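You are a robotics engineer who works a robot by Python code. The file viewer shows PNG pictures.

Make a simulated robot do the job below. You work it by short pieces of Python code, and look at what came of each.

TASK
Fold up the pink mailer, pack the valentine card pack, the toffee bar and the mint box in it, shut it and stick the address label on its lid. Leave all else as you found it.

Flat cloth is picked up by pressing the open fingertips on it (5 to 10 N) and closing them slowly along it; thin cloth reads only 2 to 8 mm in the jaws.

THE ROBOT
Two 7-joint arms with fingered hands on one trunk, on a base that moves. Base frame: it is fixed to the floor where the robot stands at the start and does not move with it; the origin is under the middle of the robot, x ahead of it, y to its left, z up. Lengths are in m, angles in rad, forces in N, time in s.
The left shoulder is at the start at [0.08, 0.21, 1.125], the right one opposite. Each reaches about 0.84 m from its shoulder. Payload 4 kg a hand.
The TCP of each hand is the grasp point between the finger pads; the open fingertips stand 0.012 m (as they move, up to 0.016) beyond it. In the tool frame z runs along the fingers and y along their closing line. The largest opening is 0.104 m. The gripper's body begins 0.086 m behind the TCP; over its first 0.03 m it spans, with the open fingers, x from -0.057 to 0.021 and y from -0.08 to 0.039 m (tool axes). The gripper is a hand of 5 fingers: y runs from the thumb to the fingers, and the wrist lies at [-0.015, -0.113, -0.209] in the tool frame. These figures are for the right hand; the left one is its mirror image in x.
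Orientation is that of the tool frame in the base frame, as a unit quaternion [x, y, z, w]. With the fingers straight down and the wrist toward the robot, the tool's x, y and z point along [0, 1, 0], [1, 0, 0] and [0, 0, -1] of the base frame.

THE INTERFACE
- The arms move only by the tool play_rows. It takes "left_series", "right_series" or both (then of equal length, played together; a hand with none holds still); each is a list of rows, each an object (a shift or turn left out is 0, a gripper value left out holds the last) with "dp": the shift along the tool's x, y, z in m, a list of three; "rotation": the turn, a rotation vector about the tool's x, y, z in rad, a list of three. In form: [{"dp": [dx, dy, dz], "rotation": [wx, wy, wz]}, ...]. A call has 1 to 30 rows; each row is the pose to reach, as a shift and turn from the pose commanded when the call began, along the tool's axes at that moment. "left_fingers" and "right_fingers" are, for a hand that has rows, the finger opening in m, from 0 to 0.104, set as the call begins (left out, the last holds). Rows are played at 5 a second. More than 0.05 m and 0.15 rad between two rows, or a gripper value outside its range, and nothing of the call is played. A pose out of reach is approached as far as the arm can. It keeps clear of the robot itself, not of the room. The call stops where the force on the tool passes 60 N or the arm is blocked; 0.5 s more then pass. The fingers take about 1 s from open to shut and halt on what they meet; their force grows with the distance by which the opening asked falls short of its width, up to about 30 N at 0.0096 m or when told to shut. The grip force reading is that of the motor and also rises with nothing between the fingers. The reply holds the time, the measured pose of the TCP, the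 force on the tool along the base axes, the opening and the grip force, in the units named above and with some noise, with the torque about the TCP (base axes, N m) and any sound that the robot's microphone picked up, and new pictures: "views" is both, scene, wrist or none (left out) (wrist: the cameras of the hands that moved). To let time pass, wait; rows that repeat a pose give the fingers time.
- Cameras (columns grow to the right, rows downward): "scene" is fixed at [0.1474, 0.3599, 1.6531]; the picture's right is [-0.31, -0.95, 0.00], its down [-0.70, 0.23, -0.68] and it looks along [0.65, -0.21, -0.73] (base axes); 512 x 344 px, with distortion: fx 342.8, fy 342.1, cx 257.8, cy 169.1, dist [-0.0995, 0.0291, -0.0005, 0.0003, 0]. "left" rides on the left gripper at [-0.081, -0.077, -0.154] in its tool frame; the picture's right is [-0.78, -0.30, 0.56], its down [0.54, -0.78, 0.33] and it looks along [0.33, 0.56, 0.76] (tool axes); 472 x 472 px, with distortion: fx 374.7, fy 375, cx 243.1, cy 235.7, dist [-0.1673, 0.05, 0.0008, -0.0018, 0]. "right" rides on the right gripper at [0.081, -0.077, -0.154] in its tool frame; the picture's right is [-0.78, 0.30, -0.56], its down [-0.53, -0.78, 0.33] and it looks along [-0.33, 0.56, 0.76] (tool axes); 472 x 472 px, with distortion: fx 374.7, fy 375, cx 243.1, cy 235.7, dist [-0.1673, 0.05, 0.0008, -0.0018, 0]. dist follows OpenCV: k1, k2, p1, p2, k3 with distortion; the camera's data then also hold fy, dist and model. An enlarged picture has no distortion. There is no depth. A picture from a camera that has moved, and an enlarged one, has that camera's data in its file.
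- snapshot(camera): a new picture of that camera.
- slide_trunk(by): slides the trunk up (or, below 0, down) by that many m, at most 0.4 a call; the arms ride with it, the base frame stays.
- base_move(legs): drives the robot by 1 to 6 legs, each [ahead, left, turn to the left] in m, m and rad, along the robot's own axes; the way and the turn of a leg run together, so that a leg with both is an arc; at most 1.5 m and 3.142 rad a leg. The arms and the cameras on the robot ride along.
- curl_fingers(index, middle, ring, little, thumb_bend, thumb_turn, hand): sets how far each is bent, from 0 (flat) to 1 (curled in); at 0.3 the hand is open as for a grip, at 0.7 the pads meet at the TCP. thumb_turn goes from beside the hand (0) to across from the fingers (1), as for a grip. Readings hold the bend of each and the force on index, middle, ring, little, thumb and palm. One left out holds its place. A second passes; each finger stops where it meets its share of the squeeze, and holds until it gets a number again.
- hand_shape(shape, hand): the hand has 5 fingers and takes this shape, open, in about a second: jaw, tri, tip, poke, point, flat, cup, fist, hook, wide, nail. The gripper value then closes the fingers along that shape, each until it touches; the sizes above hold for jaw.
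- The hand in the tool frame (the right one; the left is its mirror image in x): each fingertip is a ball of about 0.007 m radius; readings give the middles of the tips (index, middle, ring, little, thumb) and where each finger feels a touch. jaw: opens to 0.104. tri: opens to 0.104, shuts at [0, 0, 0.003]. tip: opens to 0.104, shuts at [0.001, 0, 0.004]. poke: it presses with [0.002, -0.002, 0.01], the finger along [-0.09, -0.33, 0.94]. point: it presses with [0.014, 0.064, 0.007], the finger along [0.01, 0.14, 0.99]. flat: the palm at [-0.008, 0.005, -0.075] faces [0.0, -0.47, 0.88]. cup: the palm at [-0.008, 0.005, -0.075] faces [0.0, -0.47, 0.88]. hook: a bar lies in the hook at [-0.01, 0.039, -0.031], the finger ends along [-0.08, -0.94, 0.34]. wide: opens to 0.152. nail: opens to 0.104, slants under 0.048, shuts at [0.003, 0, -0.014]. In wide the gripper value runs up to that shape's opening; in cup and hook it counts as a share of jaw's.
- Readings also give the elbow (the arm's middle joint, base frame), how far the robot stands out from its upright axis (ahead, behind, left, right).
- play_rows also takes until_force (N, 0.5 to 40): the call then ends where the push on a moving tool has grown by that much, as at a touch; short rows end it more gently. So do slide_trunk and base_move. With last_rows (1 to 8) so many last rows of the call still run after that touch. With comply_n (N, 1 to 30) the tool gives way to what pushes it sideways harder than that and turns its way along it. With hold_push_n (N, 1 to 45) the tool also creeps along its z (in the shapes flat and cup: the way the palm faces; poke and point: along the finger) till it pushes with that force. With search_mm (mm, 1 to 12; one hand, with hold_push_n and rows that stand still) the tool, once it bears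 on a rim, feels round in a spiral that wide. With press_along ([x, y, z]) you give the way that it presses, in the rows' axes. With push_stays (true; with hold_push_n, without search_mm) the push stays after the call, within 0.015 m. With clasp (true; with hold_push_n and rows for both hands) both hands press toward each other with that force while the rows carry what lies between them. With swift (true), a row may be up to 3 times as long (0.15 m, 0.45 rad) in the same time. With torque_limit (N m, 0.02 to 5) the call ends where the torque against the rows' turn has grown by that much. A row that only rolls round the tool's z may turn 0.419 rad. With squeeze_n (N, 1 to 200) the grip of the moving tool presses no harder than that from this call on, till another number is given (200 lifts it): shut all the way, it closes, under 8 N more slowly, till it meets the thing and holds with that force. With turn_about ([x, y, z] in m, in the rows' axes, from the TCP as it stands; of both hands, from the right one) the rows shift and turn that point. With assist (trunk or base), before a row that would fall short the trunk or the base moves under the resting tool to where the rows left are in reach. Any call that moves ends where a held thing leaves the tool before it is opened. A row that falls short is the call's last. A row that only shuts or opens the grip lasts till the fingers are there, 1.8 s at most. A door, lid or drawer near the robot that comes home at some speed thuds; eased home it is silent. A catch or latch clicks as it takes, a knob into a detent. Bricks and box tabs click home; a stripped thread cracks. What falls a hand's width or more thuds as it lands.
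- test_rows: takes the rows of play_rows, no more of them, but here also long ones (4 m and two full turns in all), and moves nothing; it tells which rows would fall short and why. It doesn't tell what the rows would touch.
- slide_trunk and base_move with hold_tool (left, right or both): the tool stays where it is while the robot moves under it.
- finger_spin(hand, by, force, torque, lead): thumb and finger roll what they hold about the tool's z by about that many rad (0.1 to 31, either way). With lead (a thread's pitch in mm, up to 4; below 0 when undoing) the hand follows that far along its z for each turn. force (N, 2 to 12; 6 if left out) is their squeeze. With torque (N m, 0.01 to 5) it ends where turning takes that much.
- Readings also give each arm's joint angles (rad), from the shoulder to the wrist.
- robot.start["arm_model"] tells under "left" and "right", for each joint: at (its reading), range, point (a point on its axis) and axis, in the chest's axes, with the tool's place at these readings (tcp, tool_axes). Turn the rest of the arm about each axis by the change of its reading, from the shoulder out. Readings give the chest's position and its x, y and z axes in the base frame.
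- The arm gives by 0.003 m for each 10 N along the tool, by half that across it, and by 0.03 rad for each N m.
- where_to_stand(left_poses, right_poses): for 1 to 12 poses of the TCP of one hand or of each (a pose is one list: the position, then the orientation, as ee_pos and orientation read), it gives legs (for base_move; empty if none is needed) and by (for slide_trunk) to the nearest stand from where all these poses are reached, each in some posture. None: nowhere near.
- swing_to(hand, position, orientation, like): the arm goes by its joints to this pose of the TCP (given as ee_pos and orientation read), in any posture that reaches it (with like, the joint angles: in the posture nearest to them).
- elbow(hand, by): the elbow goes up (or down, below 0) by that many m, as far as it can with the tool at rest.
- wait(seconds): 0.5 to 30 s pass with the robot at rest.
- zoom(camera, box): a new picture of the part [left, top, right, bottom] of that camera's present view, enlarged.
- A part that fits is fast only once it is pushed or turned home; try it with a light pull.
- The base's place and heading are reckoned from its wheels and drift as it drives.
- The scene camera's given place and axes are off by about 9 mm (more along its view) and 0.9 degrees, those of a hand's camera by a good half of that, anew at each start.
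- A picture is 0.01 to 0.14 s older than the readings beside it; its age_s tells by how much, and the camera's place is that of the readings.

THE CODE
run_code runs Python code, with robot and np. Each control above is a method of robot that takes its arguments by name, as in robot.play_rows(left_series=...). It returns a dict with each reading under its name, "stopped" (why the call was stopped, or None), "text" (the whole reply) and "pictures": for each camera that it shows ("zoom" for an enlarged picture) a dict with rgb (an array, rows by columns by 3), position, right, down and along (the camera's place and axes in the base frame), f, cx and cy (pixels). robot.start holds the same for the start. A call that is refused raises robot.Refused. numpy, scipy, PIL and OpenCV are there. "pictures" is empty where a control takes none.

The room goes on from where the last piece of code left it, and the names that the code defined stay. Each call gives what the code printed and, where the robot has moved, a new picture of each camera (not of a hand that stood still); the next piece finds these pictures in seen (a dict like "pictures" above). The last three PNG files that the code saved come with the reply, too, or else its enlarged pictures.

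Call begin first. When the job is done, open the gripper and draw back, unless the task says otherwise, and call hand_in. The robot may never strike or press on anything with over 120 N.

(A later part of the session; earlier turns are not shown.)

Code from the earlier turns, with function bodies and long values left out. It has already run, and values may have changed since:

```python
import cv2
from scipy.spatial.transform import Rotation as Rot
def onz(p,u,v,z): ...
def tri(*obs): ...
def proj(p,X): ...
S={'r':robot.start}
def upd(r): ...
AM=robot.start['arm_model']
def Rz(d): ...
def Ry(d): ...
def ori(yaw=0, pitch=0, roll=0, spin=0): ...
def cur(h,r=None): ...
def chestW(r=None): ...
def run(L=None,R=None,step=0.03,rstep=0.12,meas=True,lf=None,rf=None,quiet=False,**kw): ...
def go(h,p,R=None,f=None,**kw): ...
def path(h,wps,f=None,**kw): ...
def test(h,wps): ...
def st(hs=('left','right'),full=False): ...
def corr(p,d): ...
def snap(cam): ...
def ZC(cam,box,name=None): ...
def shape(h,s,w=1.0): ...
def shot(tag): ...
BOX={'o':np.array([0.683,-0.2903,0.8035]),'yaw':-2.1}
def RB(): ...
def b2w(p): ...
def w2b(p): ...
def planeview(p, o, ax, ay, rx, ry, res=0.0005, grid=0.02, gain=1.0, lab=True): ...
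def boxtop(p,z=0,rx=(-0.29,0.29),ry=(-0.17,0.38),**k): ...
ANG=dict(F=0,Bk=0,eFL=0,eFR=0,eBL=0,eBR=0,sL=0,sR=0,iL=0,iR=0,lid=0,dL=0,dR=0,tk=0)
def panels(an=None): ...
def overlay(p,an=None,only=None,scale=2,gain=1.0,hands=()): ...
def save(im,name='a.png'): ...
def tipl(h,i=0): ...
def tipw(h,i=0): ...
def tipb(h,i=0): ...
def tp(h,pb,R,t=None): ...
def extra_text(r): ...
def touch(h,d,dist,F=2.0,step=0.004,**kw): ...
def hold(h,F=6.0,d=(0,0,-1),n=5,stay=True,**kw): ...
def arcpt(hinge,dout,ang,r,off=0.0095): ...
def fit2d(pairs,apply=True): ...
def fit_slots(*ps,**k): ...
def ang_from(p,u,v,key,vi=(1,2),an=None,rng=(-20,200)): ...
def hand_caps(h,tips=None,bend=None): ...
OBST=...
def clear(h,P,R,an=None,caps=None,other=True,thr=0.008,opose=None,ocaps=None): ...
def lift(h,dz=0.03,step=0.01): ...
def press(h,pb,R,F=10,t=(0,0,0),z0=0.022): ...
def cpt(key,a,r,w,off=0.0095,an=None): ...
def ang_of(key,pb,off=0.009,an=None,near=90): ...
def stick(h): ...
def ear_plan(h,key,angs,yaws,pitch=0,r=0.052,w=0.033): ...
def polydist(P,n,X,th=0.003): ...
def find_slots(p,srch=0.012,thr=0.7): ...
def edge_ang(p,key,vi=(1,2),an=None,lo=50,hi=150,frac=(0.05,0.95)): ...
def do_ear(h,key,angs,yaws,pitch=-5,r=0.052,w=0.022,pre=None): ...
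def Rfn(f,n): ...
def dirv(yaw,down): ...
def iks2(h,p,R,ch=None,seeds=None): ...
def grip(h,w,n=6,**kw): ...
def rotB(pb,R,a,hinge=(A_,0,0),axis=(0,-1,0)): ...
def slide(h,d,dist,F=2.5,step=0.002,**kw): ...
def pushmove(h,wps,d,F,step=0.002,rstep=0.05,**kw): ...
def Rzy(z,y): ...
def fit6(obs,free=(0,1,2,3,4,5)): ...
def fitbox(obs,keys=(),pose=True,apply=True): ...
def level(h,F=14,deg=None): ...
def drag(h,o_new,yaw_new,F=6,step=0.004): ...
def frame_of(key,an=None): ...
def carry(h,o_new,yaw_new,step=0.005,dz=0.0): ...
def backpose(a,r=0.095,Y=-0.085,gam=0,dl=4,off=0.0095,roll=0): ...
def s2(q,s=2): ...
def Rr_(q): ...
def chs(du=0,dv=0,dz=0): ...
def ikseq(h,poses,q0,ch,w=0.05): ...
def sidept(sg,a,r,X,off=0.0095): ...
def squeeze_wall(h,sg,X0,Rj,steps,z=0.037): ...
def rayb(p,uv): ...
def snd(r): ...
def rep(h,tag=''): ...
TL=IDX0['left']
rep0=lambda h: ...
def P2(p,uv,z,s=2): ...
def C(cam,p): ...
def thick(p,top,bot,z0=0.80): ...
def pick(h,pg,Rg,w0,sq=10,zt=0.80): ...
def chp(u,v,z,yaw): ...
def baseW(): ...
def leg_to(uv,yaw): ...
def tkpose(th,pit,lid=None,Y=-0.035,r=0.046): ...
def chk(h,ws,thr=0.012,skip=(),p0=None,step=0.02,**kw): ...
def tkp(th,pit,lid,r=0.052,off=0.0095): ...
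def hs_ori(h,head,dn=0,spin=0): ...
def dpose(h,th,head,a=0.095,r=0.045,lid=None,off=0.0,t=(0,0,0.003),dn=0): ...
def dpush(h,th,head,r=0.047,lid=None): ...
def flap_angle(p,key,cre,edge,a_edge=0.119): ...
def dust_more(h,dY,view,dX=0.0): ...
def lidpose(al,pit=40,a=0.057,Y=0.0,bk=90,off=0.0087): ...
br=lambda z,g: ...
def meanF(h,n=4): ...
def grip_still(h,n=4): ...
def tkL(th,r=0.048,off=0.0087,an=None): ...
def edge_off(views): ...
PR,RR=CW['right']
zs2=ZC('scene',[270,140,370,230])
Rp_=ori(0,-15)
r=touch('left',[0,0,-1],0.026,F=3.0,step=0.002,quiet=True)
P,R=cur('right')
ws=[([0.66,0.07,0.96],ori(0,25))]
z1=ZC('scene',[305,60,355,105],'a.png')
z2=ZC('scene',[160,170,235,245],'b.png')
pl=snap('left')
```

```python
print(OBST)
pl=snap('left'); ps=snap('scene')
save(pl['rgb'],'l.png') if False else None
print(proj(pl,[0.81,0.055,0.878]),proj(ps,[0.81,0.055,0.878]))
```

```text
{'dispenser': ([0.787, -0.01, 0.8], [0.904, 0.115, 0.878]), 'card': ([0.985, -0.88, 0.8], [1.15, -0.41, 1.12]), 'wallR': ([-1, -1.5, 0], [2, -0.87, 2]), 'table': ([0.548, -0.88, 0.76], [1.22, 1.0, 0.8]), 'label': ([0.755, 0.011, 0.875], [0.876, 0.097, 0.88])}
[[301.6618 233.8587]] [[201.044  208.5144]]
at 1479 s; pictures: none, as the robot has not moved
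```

```python
zl=ZC('left',[220,150,390,320],'zl.png'); zs=ZC('scene',[160,170,250,250],'zs.png'); save(cv2.resize(pl['rgb'],None,fx=2,fy=2),'l.png')
print(zl['rgb'].shape,zs['rgb'].shape); st(full=True)
```

```text
(472, 472, 3) (346, 512, 3)
left p [0.6573 0.0691 0.9586] z [ 0.42  0.   -0.91] y [0.91 0.   0.42] F [-0.5 -0.1  0.6] w 0.0597 ff [0.0, 0.1, 0.1, 0.0, 0.0, 0.0]
   j [1.086, 0.243, -0.492, 2.044, 0.614, -1.265, -0.408] elbow [ 0.2677 -0.0256  0.8983] bend [0.47, 0.47, 0.47, 0.47, 0.47, 1.0]
right p [ 0.6599 -0.4991  0.9891] z [ 0.06  0.17 -0.98] y [0.34 0.92 0.18] F [-0.3 -0.3  0.3] w 0.0561 ff [0.1, 0.0, 0.0, 0.1, 0.0, 0.0]
   j [0.756, 0.813, -0.536, 1.569, 1.302, -1.824, -0.883] elbow [ 0.3969 -0.6441  0.9739] bend [0.49, 0.49, 0.49, 0.49, 0.47, 1.0]
at 1479 s; pictures: zl.png, zs.png, l.png
```

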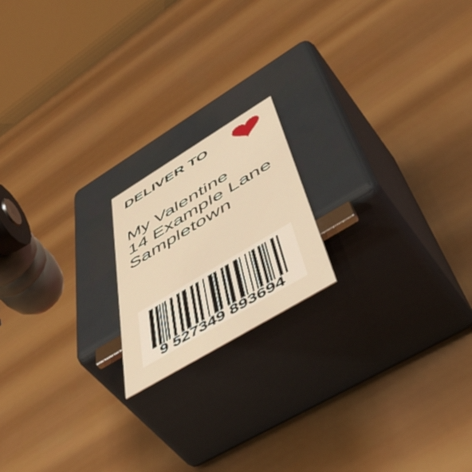

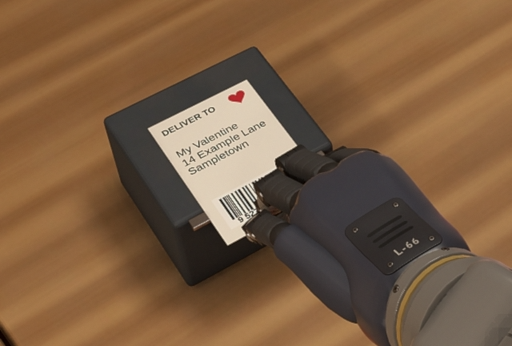

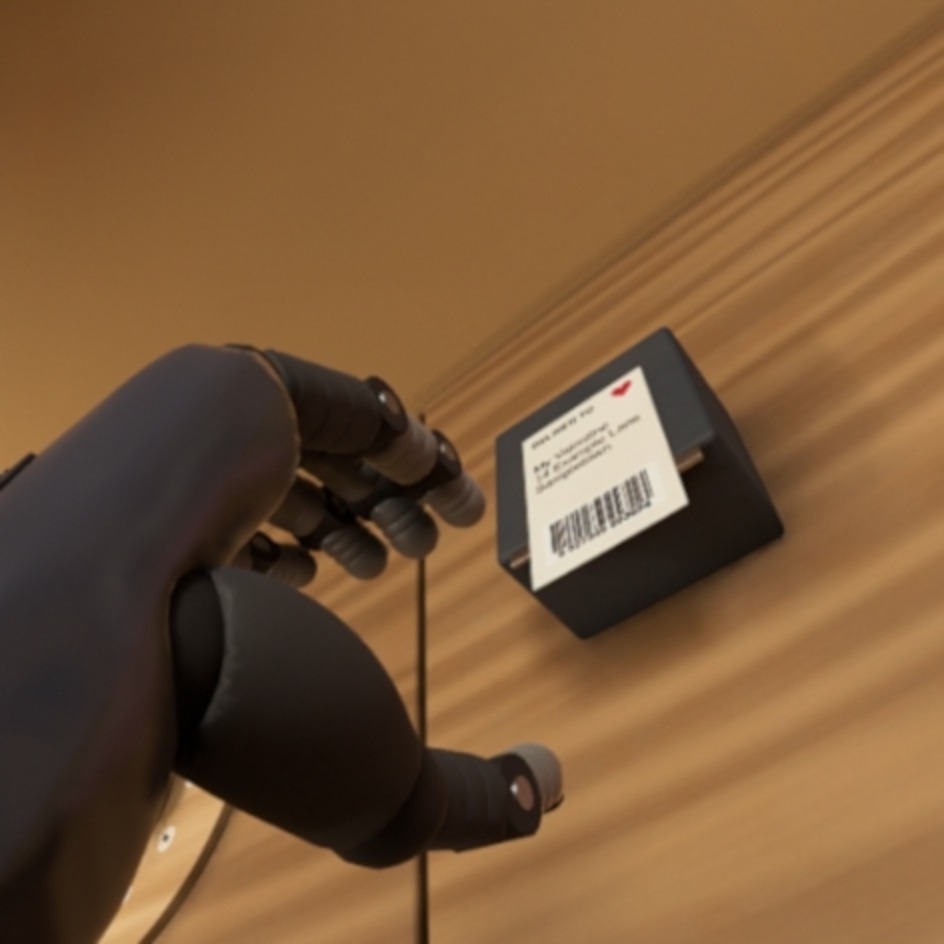

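```python
cl={'FL':(112,198),'FR':(271,96),'NR':(336,283),'NL':(125,399)}
for z in (0.876,0.878,0.880):
    Q={k:onz(zl,*v,z) for k,v in cl.items()}
    print(z,{k:v.round(4) for k,v in Q.items()},[round(float(np.linalg.norm(Q[a]-Q[b])),4) for a,b in (('FL','FR'),('NL','NR'),('FL','NL'),('FR','NR'))])
print('bar',onz(zl,96,353,0.876),onz(zl,354,203,0.876),onz(zl,97,362,0.875),onz(zl,356,213,0.875))
for k,v in {'FL':(148,127),'FR':(247,80),'NL':(227,245)}.items(): print(k,onz(zs,*v,0.878),tri((zl,*cl[k]),(zs,*v)))
```

```text
0.876 {'FL': array([0.8773, 0.0965, 0.876 ]), 'FR': array([0.8731, 0.0206, 0.876 ]), 'NR': array([0.759, 0.026, 0.876]), 'NL': array([0.7627, 0.1021, 0.876 ])} [0.076, 0.0762, 0.1147, 0.1143]
0.878 {'FL': array([0.8737, 0.0953, 0.878 ]), 'FR': array([0.8695, 0.0202, 0.878 ]), 'NR': array([0.7566, 0.0255, 0.878 ]), 'NL': array([0.7602, 0.1008, 0.878 ])} [0.0752, 0.0754, 0.1136, 0.1131]
0.88 {'FL': array([0.87  , 0.0942, 0.88  ]), 'FR': array([0.8659, 0.0198, 0.88  ]), 'NR': array([0.7542, 0.0251, 0.88  ]), 'NL': array([0.7578, 0.0996, 0.88  ])} [0.0744, 0.0746, 0.1124, 0.1119]
bar [0.7919 0.1115 0.876 ] [0.7873 0.0112 0.876 ] [0.7885 0.1121 0.875 ] [0.7838 0.0121 0.875 ]
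FL [0.8757 0.0878 0.878 ] (array([0.8688, 0.0914, 0.8832]), [0.0029, 0.0029])
FR [0.87  0.013 0.878] (array([0.8634, 0.0175, 0.8835]), [0.0027, 0.0027])
NL [0.7618 0.0953 0.878 ] (array([0.7568, 0.0976, 0.8829]), [0.0018, 0.0018])
at 1479 s; pictures: none, as the robot has not moved
```

```python
print(np.array(AM['left']['range']).round(2).tolist(), chestW()[0])
Ppin=np.array([0.768,0.064,0.877]); Rpin=ori(-2.2,66)
Ppl=np.array([0.701,-0.254,0.915])
q0=S['r']['left_joint angles']
for d in [(0,0,0),(-0.1,0,0),(-0.15,0,0),(-0.15,0.1,0),(-0.1,0.1,-0.1),(-0.1,0.15,0)]:
    ch=chs(*d); print(d)
    q=ikseq('left',[([0.70,0.066,0.93],ori(-2,50)),(Ppin,Rpin),(Ppin+[-0.03,0,0.1],Rpin),([0.70,-0.08,0.98],ori(-45,60)),(Ppl+[0,0,0.05],ori(-88,60)),(Ppl,ori(-88,60))],q0,ch)
```

```text
[[-1.87, 1.87], [-1.15, 2.16], [-2.57, 2.57], [0.03, 2.57], [-2.86, 2.86], [-2.01, 2.01], [-3.0, 3.0]] [ 0.1764 -0.286   1.193 ]
(0, 0, 0)
   [ 1.12  0.01 -0.46  1.78  1.25 -0.74 -1.18] elbow [ 0.24 -0.09  0.89] err 0.000 0.000
   [ 0.78  0.15 -0.29  1.24  2.26 -0.68 -2.2 ] elbow [ 0.27 -0.05  0.89] err 0.000 0.000
   [ 0.86  0.08 -0.28  1.64  1.77 -0.6  -1.63] elbow [ 0.25 -0.07  0.89] err 0.000 0.000
   [ 0.88  0.25 -0.41  1.57  1.72 -1.23 -1.37] elbow [ 0.28 -0.03  0.9 ] err 0.000 0.000
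   [ 0.39  0.66 -0.48  0.99  1.98 -1.52 -1.56] elbow [ 0.41 -0.01  0.95] err 0.000 0.000
   [ 0.36  0.65 -0.49  0.83  1.99 -1.55 -1.71] elbow [ 0.41 -0.01  0.94] err 0.000 0.000
(-0.1, 0, 0)
   [ 0.88  0.31 -0.51  1.48  1.21 -0.47 -1.03] elbow [ 0.19 -0.01  0.9 ] err 0.000 0.000
   [ 0.32  0.47  0.19  0.84  2.24 -0.7  -2.34] elbow [ 0.27 -0.04  0.92] err 0.000 0.000
   [ 0.41  0.37  0.05  1.31  1.83 -0.5  -1.76] elbow [ 0.24 -0.04  0.91] err 0.000 0.000
   [ 0.52  0.53 -0.15  1.19  1.72 -1.15 -1.47] elbow [ 0.27 -0.01  0.92] err 0.000 0.000
   [ 0.12  1.16 -0.12  0.05  1.78 -1.68 -1.91] elbow [ 0.42 -0.04  1.06] err 0.000 0.002
   [ 0.12  1.09 -0.13  0.05  1.78 -1.64 -2.  ] elbow [ 0.41 -0.04  1.04] err 0.009 0.052
(-0.15, 0, 0)
   [ 0.75  0.46 -0.47  1.3   1.26 -0.38 -1.04] elbow [0.18 0.01 0.92] err 0.000 0.000
   [ 0.25  0.68  0.36  0.54  2.18 -0.77 -2.46] elbow [ 0.28 -0.04  0.95] err 0.000 0.000
   [ 0.3   0.52  0.16  1.1   1.87 -0.51 -1.89] elbow [ 0.23 -0.04  0.92] err 0.000 0.000
   [ 0.42  0.68 -0.08  0.95  1.73 -1.14 -1.56] elbow [ 0.26 -0.    0.95] err 0.000 0.000
   [ 0.11  1.19 -0.1   0.05  1.76 -1.56 -1.9 ] elbow [ 0.37 -0.05  1.06] err 0.020 0.117
   [ 0.11  1.12 -0.14  0.05  1.79 -1.52 -1.98] elbow [ 0.36 -0.05  1.05] err 0.027 0.163
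(-0.15, 0.1, 0)
   [ 0.58  0.37 -0.53  1.43  0.52 -0.24 -0.33] elbow [0.18 0.08 0.91] err 0.000 0.000
   [ 0.46  0.61 -0.73  0.72  0.41  0.56  0.01] elbow [0.24 0.11 0.94] err 0.000 0.000
   [ 0.61  0.5  -0.7   1.23  0.36  0.17 -0.05] elbow [0.2  0.11 0.92] err 0.000 0.000
   [ 0.79  1.06 -1.59  1.1   0.24  0.55  0.85] elbow [0.28 0.22 1.05] err 0.000 0.000
   [-0.04  1.22 -1.73  0.05  0.31  1.38  1.18] elbow [0.39 0.03 1.09] err 0.019 0.112
   [-0.04  1.16 -1.88  0.05  0.46  1.34  1.1 ] elbow [0.38 0.03 1.08] err 0.027 0.158
(-0.1, 0.1, -0.1)
   [ 0.65  0.36 -0.53  1.8   0.34 -0.6  -0.11] elbow [0.22 0.08 0.81] err 0.000 0.000
   [ 0.69  0.44 -0.75  1.32  0.3   0.15 -0.  ] elbow [0.23 0.11 0.82] err 0.000 0.000
   [ 0.69  0.45 -0.66  1.65  0.26 -0.2   0.03] elbow [0.24 0.11 0.82] err 0.000 0.000
   [ 0.51  0.59 -0.45  1.51  1.56 -0.82 -1.04] elbow [0.28 0.1  0.83] err 0.000 0.000
   [ 0.01  1.1  -0.29  0.54  1.94 -1.4  -1.55] elbow [0.41 0.03 0.94] err 0.000 0.000
   [-0.01  1.08 -0.27  0.39  1.96 -1.43 -1.7 ] elbow [0.41 0.02 0.94] err 0.000 0.000
(-0.1, 0.15, 0)
   [ 0.51  0.17 -0.52  1.64  0.13 -0.27 -0.04] elbow [0.18 0.1  0.89] err 0.000 0.000
   [ 0.34  0.36 -0.47  1.02  0.23  0.45 -0.06] elbow [0.24 0.11 0.91] err 0.000 0.000
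   [ 0.4   0.26 -0.44  1.46  0.2   0.09 -0.09] elbow [0.21 0.1  0.9 ] err 0.000 0.000
   [ 0.23  0.41 -0.23  1.36  1.65 -0.78 -1.42] elbow [0.25 0.1  0.91] err 0.000 0.000
   [-0.15  1.17 -0.07  0.05  1.83 -1.42 -1.95] elbow [0.42 0.03 1.06] err 0.002 0.010
   [-0.16  1.09 -0.07  0.05  1.84 -1.38 -2.03] elbow [0.41 0.03 1.04] err 0.010 0.060
at 1479 s; pictures: none, as the robot has not moved
```

```python
h='left'
w=[(np.array([0.66,0.068,0.95]),ori(-2.2,45)),(np.array([0.70,0.066,0.91]),ori(-2.2,66))]
print(test(h,w)); chk(h,w,thr=0.02)
path(h,w,step=0.02,rstep=0.1)
shape(h,'tri',1.0)
for wd in (0.04,0.025,0.012,0.0):
    grip(h,wd,6); print(wd,np.array(S['r']['left_fingertips']).round(4).tolist(),S['r']['left_width'],S['r']['left_finger forces'])
st(h,True)
```

```text
every row is in reach
left fingertips at the last pose, as now bent (base frame): [[0.655, 0.302, 0.944], [0.65, 0.318, 0.944], [0.643, 0.333, 0.947], [0.627, 0.345, 0.953], [0.624, 0.298, 0.876]]
   path clear
0.04 [[-0.0093, 0.0269, 0.0037], [0.0097, 0.027, 0.0035], [0.0252, -0.0068, -0.0557], [0.0371, -0.0072, -0.0609], [-0.0001, -0.0282, 0.0025]] 0.0403 [0.0, 0.1, 0.1, 0.1, 0.0, 0.1]
0.025 [[-0.0092, 0.0195, 0.0044], [0.0091, 0.0194, 0.0041], [0.025, -0.0068, -0.0557], [0.0359, -0.0079, -0.0618], [0.0002, -0.0211, 0.0033]] 0.0226 [0.0, 0.0, 0.1, 0.0, 0.0, 0.0]
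0.012 [[-0.0075, 0.0134, 0.0048], [0.0096, 0.013, 0.0043], [0.0245, -0.0069, -0.0556], [0.0359, -0.0079, -0.0618], [-0.0004, -0.0138, 0.0033]] 0.0113 [0.1, 0.0, 0.1, 0.0, 0.1, 0.0]
0.0 [[-0.0092, 0.0013, 0.0029], [0.011, 0.0004, 0.003], [0.0256, -0.0057, -0.0643], [0.0369, -0.0054, -0.07], [0.0002, 0.001, -0.001]] 0.0002 [0.0, 0.1, 0.0, 0.1, 0.1, 0.0]
left p [0.7015 0.0665 0.9123] z [ 0.91 -0.04 -0.41] y [ 0.41 -0.02  0.91] F [0.4 0.1 0. ] w 0.0002 ff [0.0, 0.1, 0.0, 0.1, 0.1, 0.0]
   j [1.155, -0.051, -0.457, 1.548, 1.948, -0.792, -1.909] elbow [ 0.2325 -0.1028  0.8966] bend [0.71, 0.72, 1.0, 1.0, 0.75, 1.0]
at 1491 s; pictures: scene, left
```

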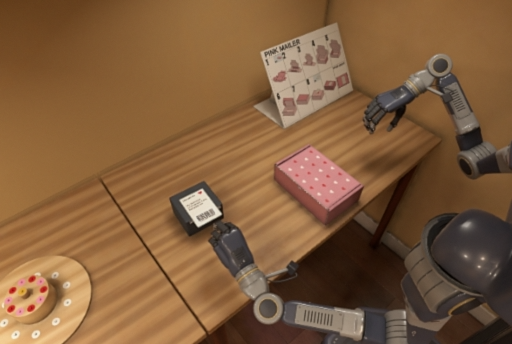

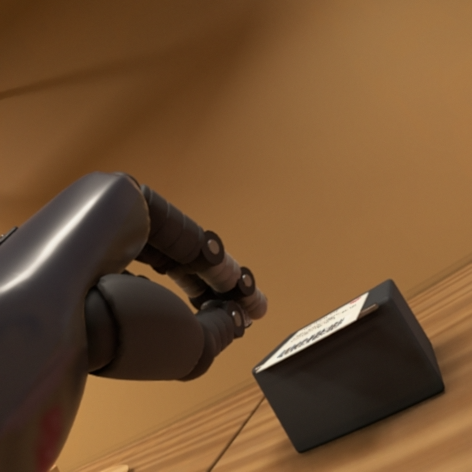

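```python
grip('left',0.03,6)
zl2=ZC('left',[245,265,405,425],'zl2.png')
Q={k:onz(zl,*v,0.8765) for k,v in cl.items()}
for k,v in Q.items(): print(k,proj(zl2,v).round(0))
```

```text
FL [[146. 181.]]
FR [[342.  74.]]
NR [[302. 150.]]
NL [[ 26. 296.]]
at 1493 s; pictures: scene, left, zl2.png
```

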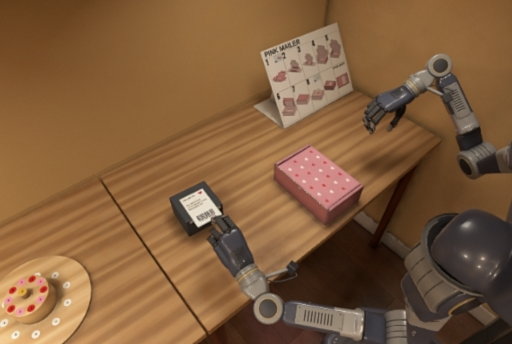

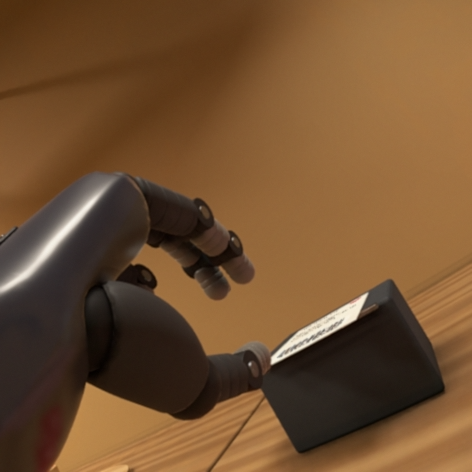

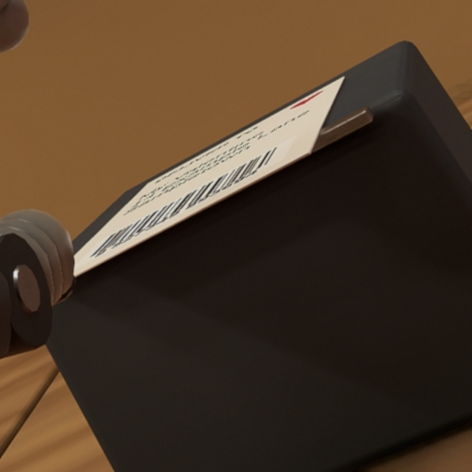

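```python
for k,v in {'FL':(143,183),'FR':(345,76),'NR':(311,152)}.items(): print(k,tri((zl,*cl[k]),(zl2,*v)))
print(tri((zl,356,213),(zl2,372,112)))
w=[(np.array([0.742,0.0645,0.878]),ori(-2.2,66))]
chk('left',w,thr=0.025); print(test('left',w))
```

```text
FL (array([0.8764, 0.0969, 0.8764]), [0.0007, 0.0007])
FR (array([0.8743, 0.0204, 0.8753]), [0.0003, 0.0003])
NR (array([0.76  , 0.0254, 0.8752]), [0.0007, 0.0007])
(array([0.7863, 0.0119, 0.8731]), [0.0005, 0.0005])
   ('label', 'index3') (9, [-0.359, 0.052, 0.077])
   ('label', 'middle3') (9, [-0.359, 0.052, 0.077])
   ('label', 'index2') (24, [-0.359, 0.052, 0.077])
   ('label', 'middle2') (23, [-0.359, 0.052, 0.077])
   ('label', 'thumb3') (20, [-0.359, 0.052, 0.077])
every row is in reach
left fingertips at the last pose, as now bent (base frame): [[0.689, 0.31, 0.897], [0.684, 0.327, 0.896], [0.615, 0.321, 0.894], [0.606, 0.33, 0.896], [0.668, 0.312, 0.856]]
at 1493 s; pictures: scene
```

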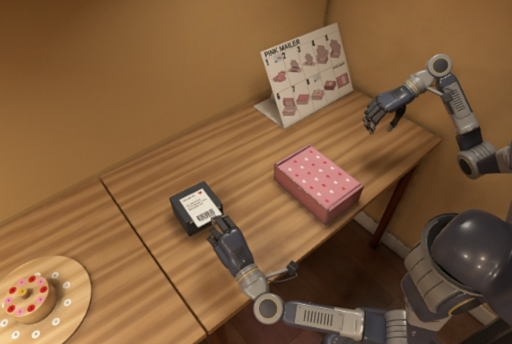

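```python
Rpin=ori(-2.2,66)
path('left',[(np.array([0.725,0.065,0.882]),Rpin),(np.array([0.752,0.064,0.878]),Rpin)],step=0.01)
upd(robot.wait(seconds=0.7)); st('left',True)
z3=ZC('left',[170,200,370,400],'z3.png')
print([tipw('left',i).round(4) for i in (0,1,4)])
```

```text
left p [0.7516 0.0638 0.8783] z [ 0.91 -0.03 -0.41] y [ 0.41 -0.01  0.91] F [-0.3 -0.2  0.6] w 0.0312 ff [0.0, 0.0, 0.0, 0.0, 0.0, 0.1]
   j [1.037, 0.099, -0.534, 1.314, 2.241, -0.672, -2.169] elbow [ 0.2511 -0.0607  0.8916] bend [0.58, 0.59, 0.95, 0.96, 0.58, 1.0]
[array([0.7634, 0.0547, 0.8968]), array([0.7643, 0.0726, 0.8965]), array([0.7452, 0.0645, 0.856 ])]
at 1495 s; pictures: scene, left, z3.png
```

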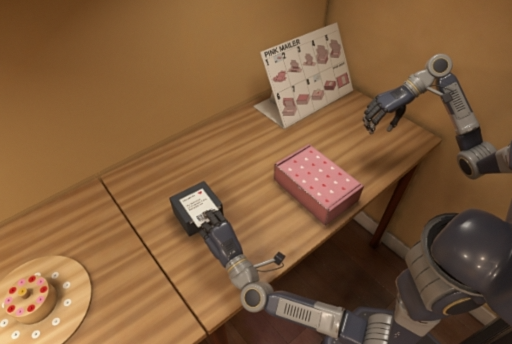

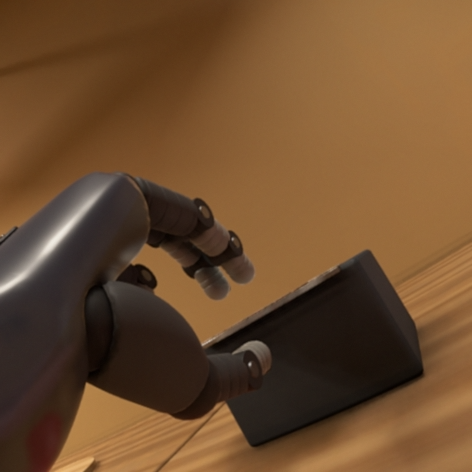

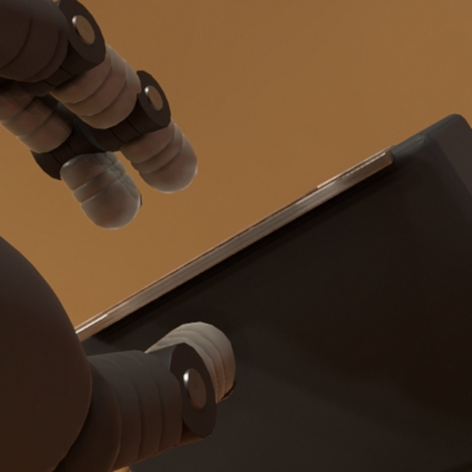

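```python
print(z3['position'])
r=go('left',[0.7735,0.0632,0.8778],Rpin,step=0.005,until_force=2.0)
grip('left',0.014,5); st('left')
z3=ZC('left',[170,200,370,400],'z3.png'); zs=ZC('scene',[160,170,250,250],'zs.png')
print([tipw('left',i).round(4) for i in (0,1,4)])
```

```text
[ 0.5804 -0.0149  0.8746]
left p [0.7745 0.0638 0.878 ] z [ 0.91 -0.03 -0.41] y [ 0.41 -0.02  0.91] F [-0.6 -0.1 -0.4] w 0.0122 ff [0.0, 0.0, 0.1, 0.0, 0.1, 0.0]
[array([0.7832, 0.0549, 0.8903]), array([0.7844, 0.0729, 0.8892]), array([0.7709, 0.0638, 0.8631])]
at 1499 s; pictures: scene, left, z3.png, zs.png
```

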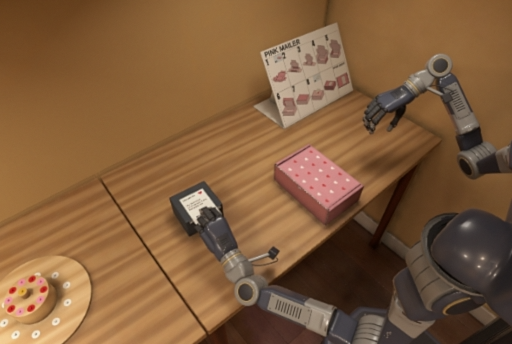

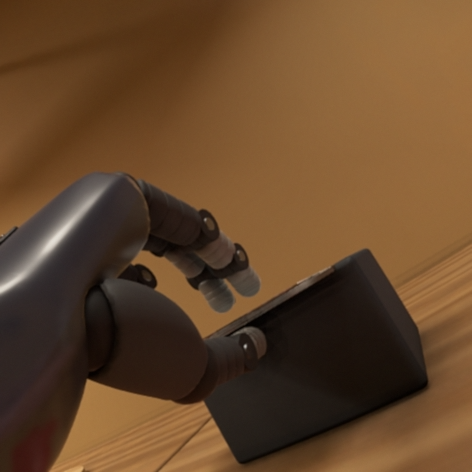

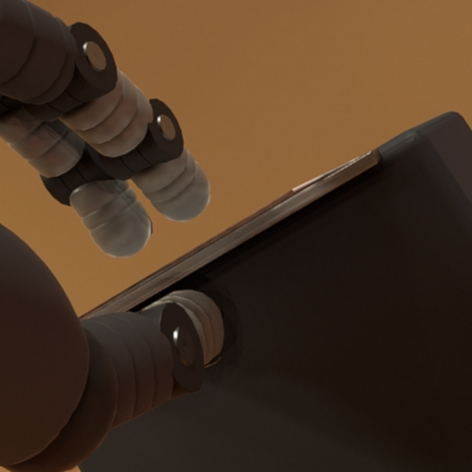

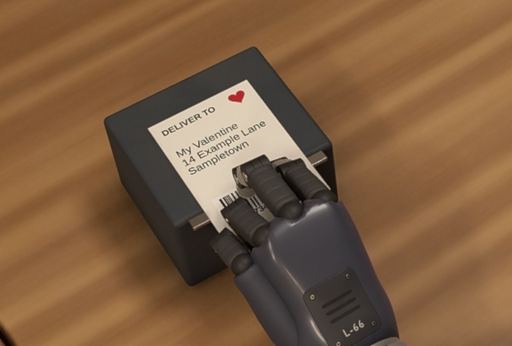

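```python
r=grip('left',0.0,8,squeeze_n=8); print(extra_text(r)); st('left'); print(r['left_fingertips'])
z3=ZC('left',[170,200,370,400],'z3.png'); zs=ZC('scene',[160,170,250,250],'zs.png')
print([tipw('left',i).round(4) for i in (0,1,4)]); print(r['text'][:1500])
```

```text
left p [0.7746 0.0637 0.878 ] z [ 0.91 -0.03 -0.4 ] y [ 0.4  -0.02  0.91] F [0.1 0.1 0.4] w 0.0 ff [5.2, 2.6, 0.1, 0.0, 7.7, 0.1]
[[-0.0092, 0.0059, 0.004], [0.0093, 0.0066, 0.0034], [0.025, -0.0052, -0.065], [0.0367, -0.0063, -0.07], [-0.0002, -0.0067, 0.0023]]
[array([0.7803, 0.0543, 0.8818]), array([0.7807, 0.0728, 0.8827]), array([0.774 , 0.0636, 0.8709])]
t: 1500.7
left_ee_pos: [0.7061, 0.3248, 0.878]
left_orientation: [0.493, 0.677, 0.442, 0.32]
left_wrist_force: [0.1, 0.1, 0.4]
left_mean force: [-0.07, 0.03, 0.32]
left_moment: [0.01, -0.07, -0.02]
left_width: 0.0
left_grasp_force: 7.7
left_shape: tri
left_bend: [0.7, 0.7, 1.0, 1.0, 0.71, 1.0]
left_finger forces: [5.2, 2.6, 0.1, 0.0, 7.7, 0.1]
left_fingertips: [[-0.0092, 0.0059, 0.004], [0.0093, 0.0066, 0.0034], [0.025, -0.0052, -0.065], [0.0367, -0.0063, -0.07], [-0.0002, -0.0067, 0.0023]]
left_touch: [[-0.009, 0.0003, 0.0059], [0.0089, 0.001, 0.0057], -, -, [-0.0001, -0.0047, -0.0052]]
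left_joint angles: [1.03, 0.182, -0.62, 1.234, 2.396, -0.628, -2.281]
left_elbow: [0.2621, 0.0574, 0.8974]
right_ee_pos: [0.7909, -0.2434, 0.9891]
right_orientation: [0.0, 0.996, 0.089, 0.001]
right_wrist_force: [0.0, 0.1, 0.0]
right_mean force: [-0.1, 0.0, 0.14]
right_moment: [0.03, 0.0, -0.01]
right_width: 0.0561
right_grasp_force: 0.0
right_shape: jaw
right_bend: [0.49, 0.49, 0.49, 0.49, 0.47, 1.0]
right_finger forces: [0.0, 0.0, 0.1, 0.0, 0.1, 0.0]
right_fingertips: [[0.0058, 0.0354, 0.0039], [-0.0111, 0.034, 0.0044], [-0.0279, 0.0347, -0.0003], [-0.0428, 0.0366, -0.0123], [0.0004, -0.0365, 0.0034]]
right_joint angles: [0.756, 0.813, -0.538, 1.569, 1.302, -1.824, -0.883]
right_elbow: [0.5935, -0.4695, 0.9738]
left joints allow a turn about the tool's z of: [5.411, -0.349]
trunk travel left (down, up): [-0.568, 0.272]
robot x, y, heading: [0.2609, -0.2074, 0.349]
stands out: [0.616, 0.27,
at 1501 s; pictures: scene, left, z3.png, zs.png
```

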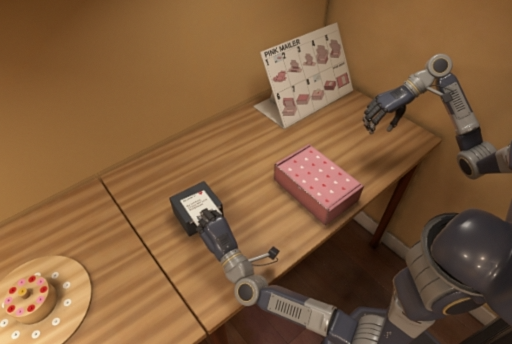

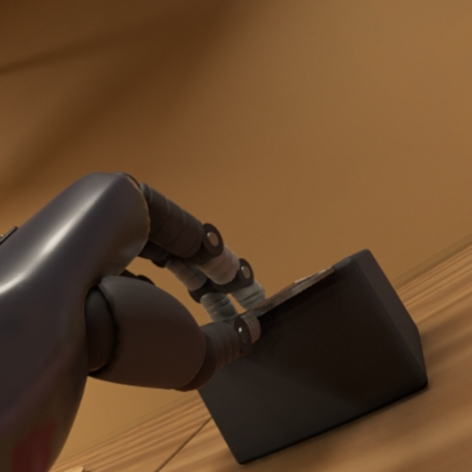

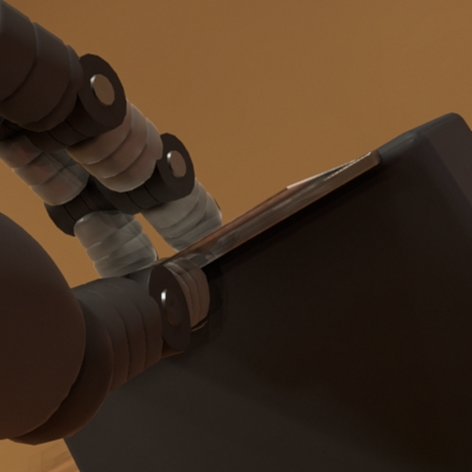

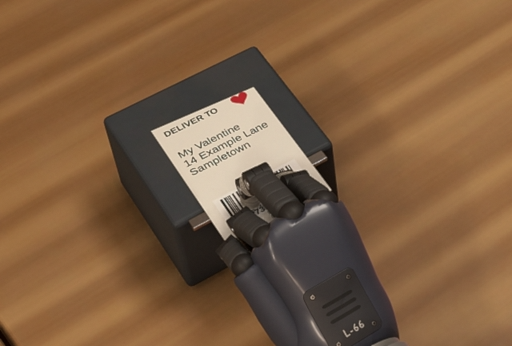

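```python
P,R=cur('left')
r=go('left',P+[-0.004,0,0.012],Rpin,step=0.003,until_force=3.5); st('left'); print(r['left_touch'],snd(r))
z3=ZC('left',[170,200,370,400],'z3.png'); zs=ZC('scene',[160,170,250,250],'zs.png')
```

```text
left p [0.768  0.0653 0.8899] z [ 0.91 -0.03 -0.4 ] y [ 0.4  -0.02  0.91] F [-0.4  0.5  0.1] w 0.0002 ff [4.2, 2.5, 0.0, 0.0, 6.2, 0.0]
[[-0.0086, 0.0006, 0.005], [0.0089, 0.0005, 0.0043], None, None, [-0.0003, -0.0015, 0.001]] []
at 1502 s; pictures: scene, left, z3.png, zs.png
```

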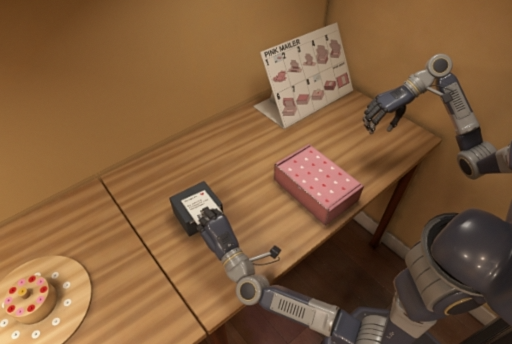

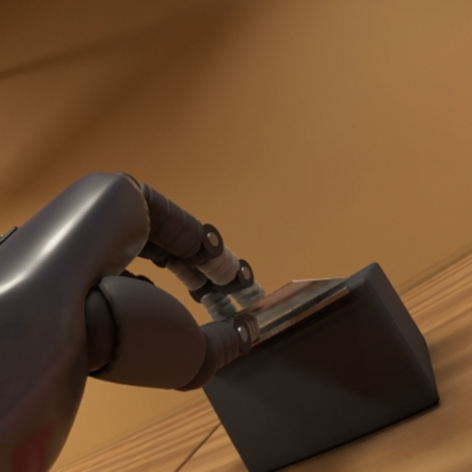

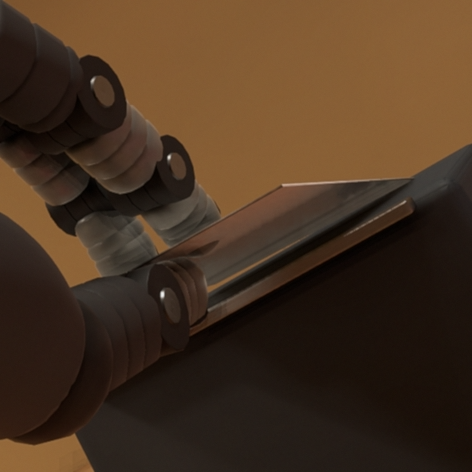

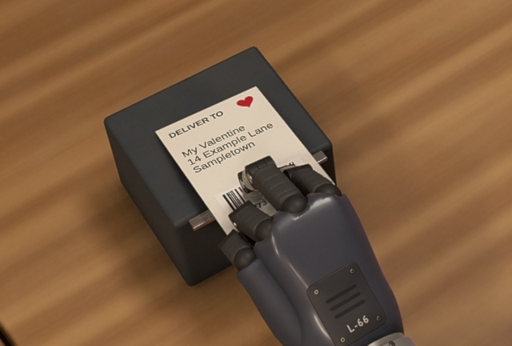

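```python
P,R=cur('left')
r=go('left',P+[0.004,0,0.035],Rpin,step=0.004,until_force=3.5); st('left'); print(r['left_touch'],snd(r))
z4=ZC('left',[170,200,420,450],'z4.png')
P,R=cur('left')
r=go('left',P+[-0.005,0,0.05],Rpin,step=0.008,until_force=3.5); st('left'); print(r['left_touch'],snd(r))
z3=ZC('left',[170,200,420,450],'z3.png'); zs=ZC('scene',[150,150,250,250],'zs.png')
```

```text
left p [0.7731 0.0648 0.9245] z [ 0.91 -0.04 -0.41] y [ 0.41 -0.01  0.91] F [ 0.1 -0.3 -0.4] w 0.0002 ff [3.9, 2.7, 0.1, 0.0, 6.6, 0.1]
[[-0.0083, -0.0006, 0.0024], [0.0086, 0.0014, 0.0038], None, None, [-0.0003, -0.0011, 0.0017]] []
left p [0.768  0.0646 0.9764] z [ 0.91 -0.03 -0.41] y [ 0.41 -0.02  0.91] F [-0.2 -0.2  0.2] w 0.0002 ff [4.0, 2.8, 0.0, 0.0, 6.7, 0.0]
[[-0.0083, -0.0013, 0.0034], [0.0086, 0.001, 0.0028], None, None, [-0.0006, -0.0012, 0.0035]] []
at 1507 s; pictures: scene, left, z4.png, z3.png, zs.png
```

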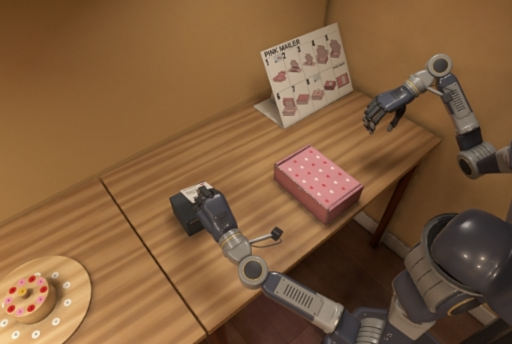

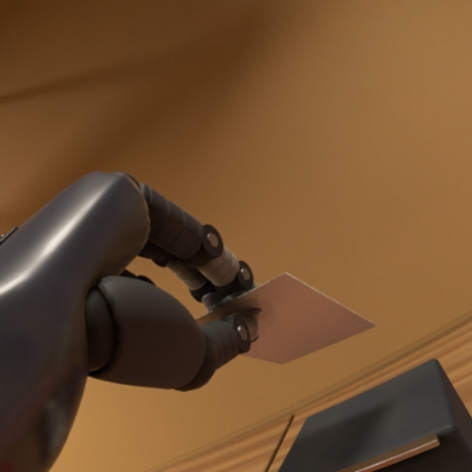

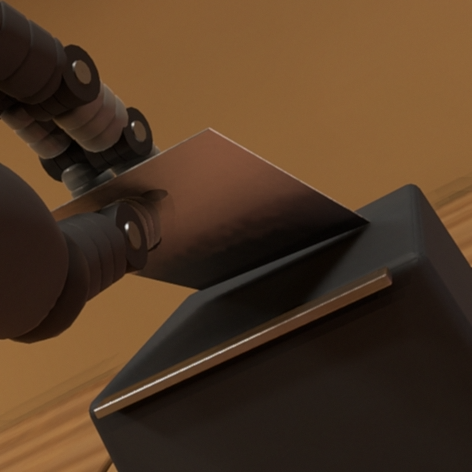

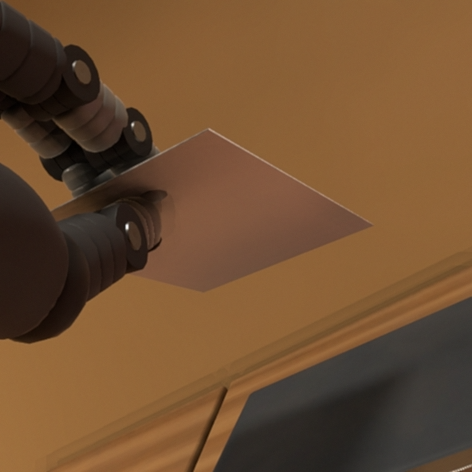

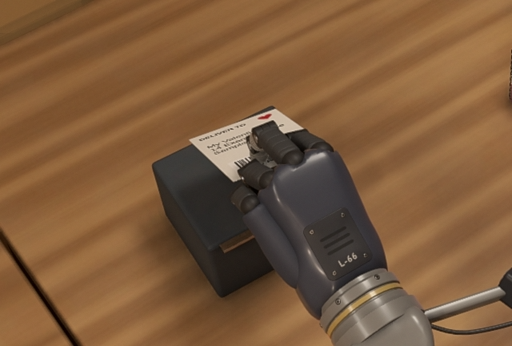

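```python
from scipy.optimize import least_squares
LL,LW=0.1143,0.0762
# label frame: x along length (near->far), y left, z up (print side)
LC={'FL':np.array([LL/2,LW/2,0]),'FR':np.array([LL/2,-LW/2,0]),'NR':np.array([-LL/2,-LW/2,0]),'NL':np.array([-LL/2,LW/2,0])}
def fitlab(obs,c0,R0_,pin=None,lines=(),zfix=None):
    def res(x):
        c=x[:3]; R=R0_@Rot.from_rotvec(x[3:]).as_matrix(); o=[]
        for p,k,uv,w in obs:
            o+=list((proj(p,c+R@LC[k])[0]-uv)*w)
        for p,k1,k2,uv in lines:
            a=proj(p,c+R@LC[k1])[0]; b=proj(p,c+R@LC[k2])[0]; d=(b-a)/np.linalg.norm(b-a); o.append(d[0]*(uv[1]-a[1])-d[1]*(uv[0]-a[0]))
        if pin is not None: o.append((pin-c)@R[:,2]*2000)
        return o
    s=least_squares(res,np.r_[c0,0,0,0]); R=R0_@Rot.from_rotvec(s.x[3:]).as_matrix()
    return s.x[:3],R,np.round(s.fun,1)
P,R=cur('left')
c,Rl,e=fitlab([(z3,'NR',(208,129),1),(z3,'FR',(374,225),1),(z3,'FL',(205,292),1)],P+R[:,2]*0.045,Rz(-2)@Ry(25),pin=P+R@[0,0,0.003],lines=[(z3,'NR','NL',(55,208))])
print(c,Rot.from_matrix(Rl).as_euler('ZYX',degrees=True),e)
cT=R.T@(c-P); RT=R.T@Rl; print(cT,RT.round(3)); print('pinch in label',Rl.T@(P+R@[0,0,0.003]-c))
for k in LC: print(k,proj(zs,c+Rl@LC[k]).round())
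```

```text
[0.809  0.0608 0.9535] [-5.1285 29.2289  4.6034] [-0.1 -0.4 -0.1  0.4  0.  -0.4  0.4  0.2]
[-0.0026 -0.0041  0.0469] [[-0.052  0.993 -0.105]
 [-0.091  0.1    0.991]
 [ 0.994  0.061  0.085]]
pinch in label [-0.0441  0.0003  0.0001]
FL [[178. 144.]]
FR [[265. 113.]]
NR [[317. 148.]]
NL [[222. 185.]]
at 1507 s; pictures: none, as the robot has not moved
```

```python
pr0=snap('right'); save(cv2.resize(pr0['rgb'],None,fx=2,fy=2),'r0.png')
w=[(np.array([0.70,-0.43,0.95]),ori(85,5))]
print(test('right',w)); chk('right',w,thr=0.03); print(BOX,ANG)
print({k:v[0].round(4).tolist() for k,v in panels().items() if 'lid' in k.lower()}, list(panels().keys()))
```

```text
every row is in reach
right fingertips at the last pose, as now bent (base frame): [[0.79, -0.132, 0.948], [0.806, -0.129, 0.948], [0.822, -0.124, 0.952], [0.837, -0.119, 0.964], [0.814, -0.199, 0.943]]
   path clear
{'o': array([ 0.703 , -0.296 ,  0.8015]), 'yaw': -88.0} {'F': 89.97699896622922, 'Bk': 88, 'eFL': 90, 'eFR': 90, 'eBL': 90, 'eBR': 90, 'sL': 90, 'sR': 90, 'iL': 180, 'iR': 180, 'lid': 92, 'dL': 91, 'dR': 90, 'tk': 90}
{'lid': [[0.079, 0.107, 0.072], [-0.07, 0.107, 0.072], [-0.07, -0.107, 0.072], [0.079, -0.107, 0.072]]} ['base', 'F', 'eFL', 'eFR', 'Bk', 'eBL', 'eBR', 'lid', 'tk', 'dL', 'dR', 'sL', 'iL', 'sR', 'iR']
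at 1507 s; pictures: scene, r0.png
```

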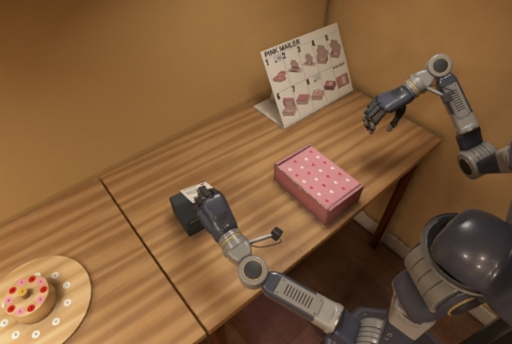

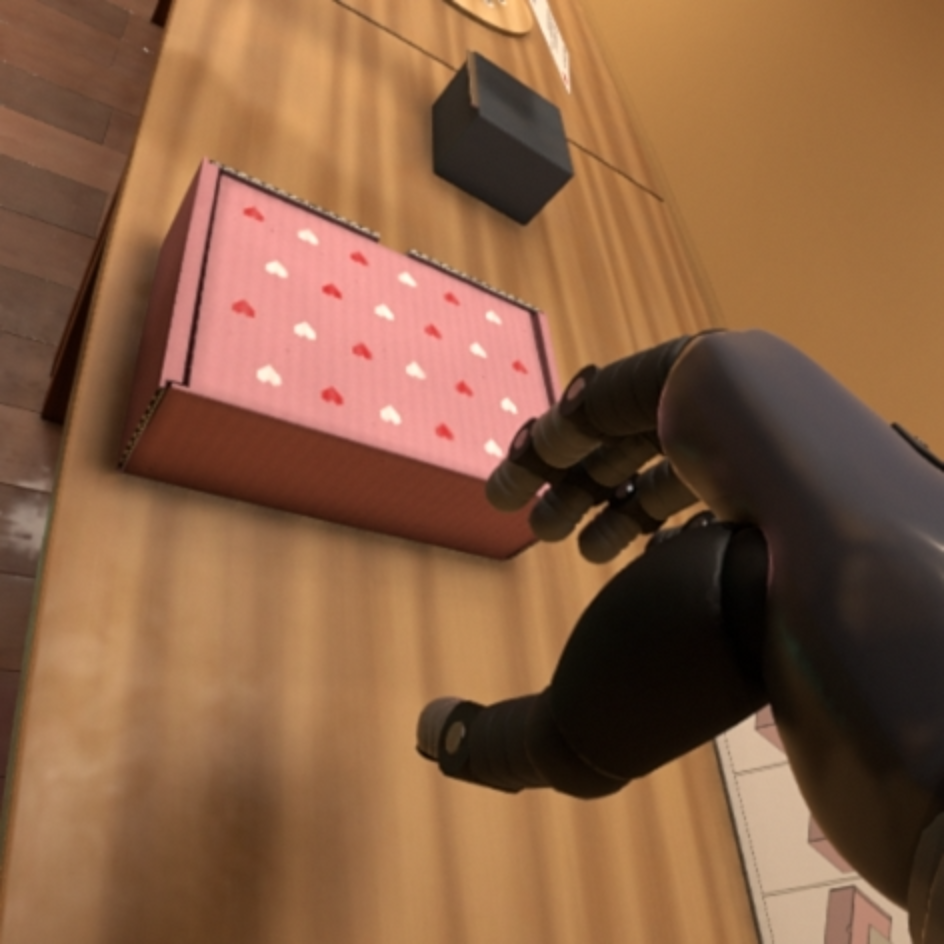

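```python
shape('right','poke',1.0)
w=[(np.array([0.73,-0.44,0.96]),ori(85,5))]
path('right',w); upd(robot.wait(seconds=0.7)); st('right',True); print(S['r']['right_fingertips'])
pr1=snap('right'); save(cv2.resize(pr1['rgb'],None,fx=2,fy=2,interpolation=cv2.INTER_CUBIC),'r1.png'); save(overlay(pr1,only=['lid','F','Bk']),'o1.png')
```

```text
right p [ 0.7284 -0.4412  0.9592] z [ 0.    0.08 -1.  ] y [0.09 0.99 0.08] F [-0.   0.2  0.2] w 0.0 ff [0.0, 0.0, 0.0, 0.0, 0.0, 0.0]
   j [0.476, 1.021, -0.618, 1.136, 1.288, -1.745, -1.126] elbow [ 0.4663 -0.6174  1.0219] bend [0.71, 0.93, 0.95, 0.96, 1.0, 1.0]
[[0.0023, -0.0002, 0.0027], [-0.0088, -0.0035, -0.0468], [-0.0248, -0.0087, -0.0545], [-0.0367, -0.0089, -0.0619], [0.006, -0.0027, -0.0409]]
at 1511 s; pictures: scene, right, r1.png, o1.png
```

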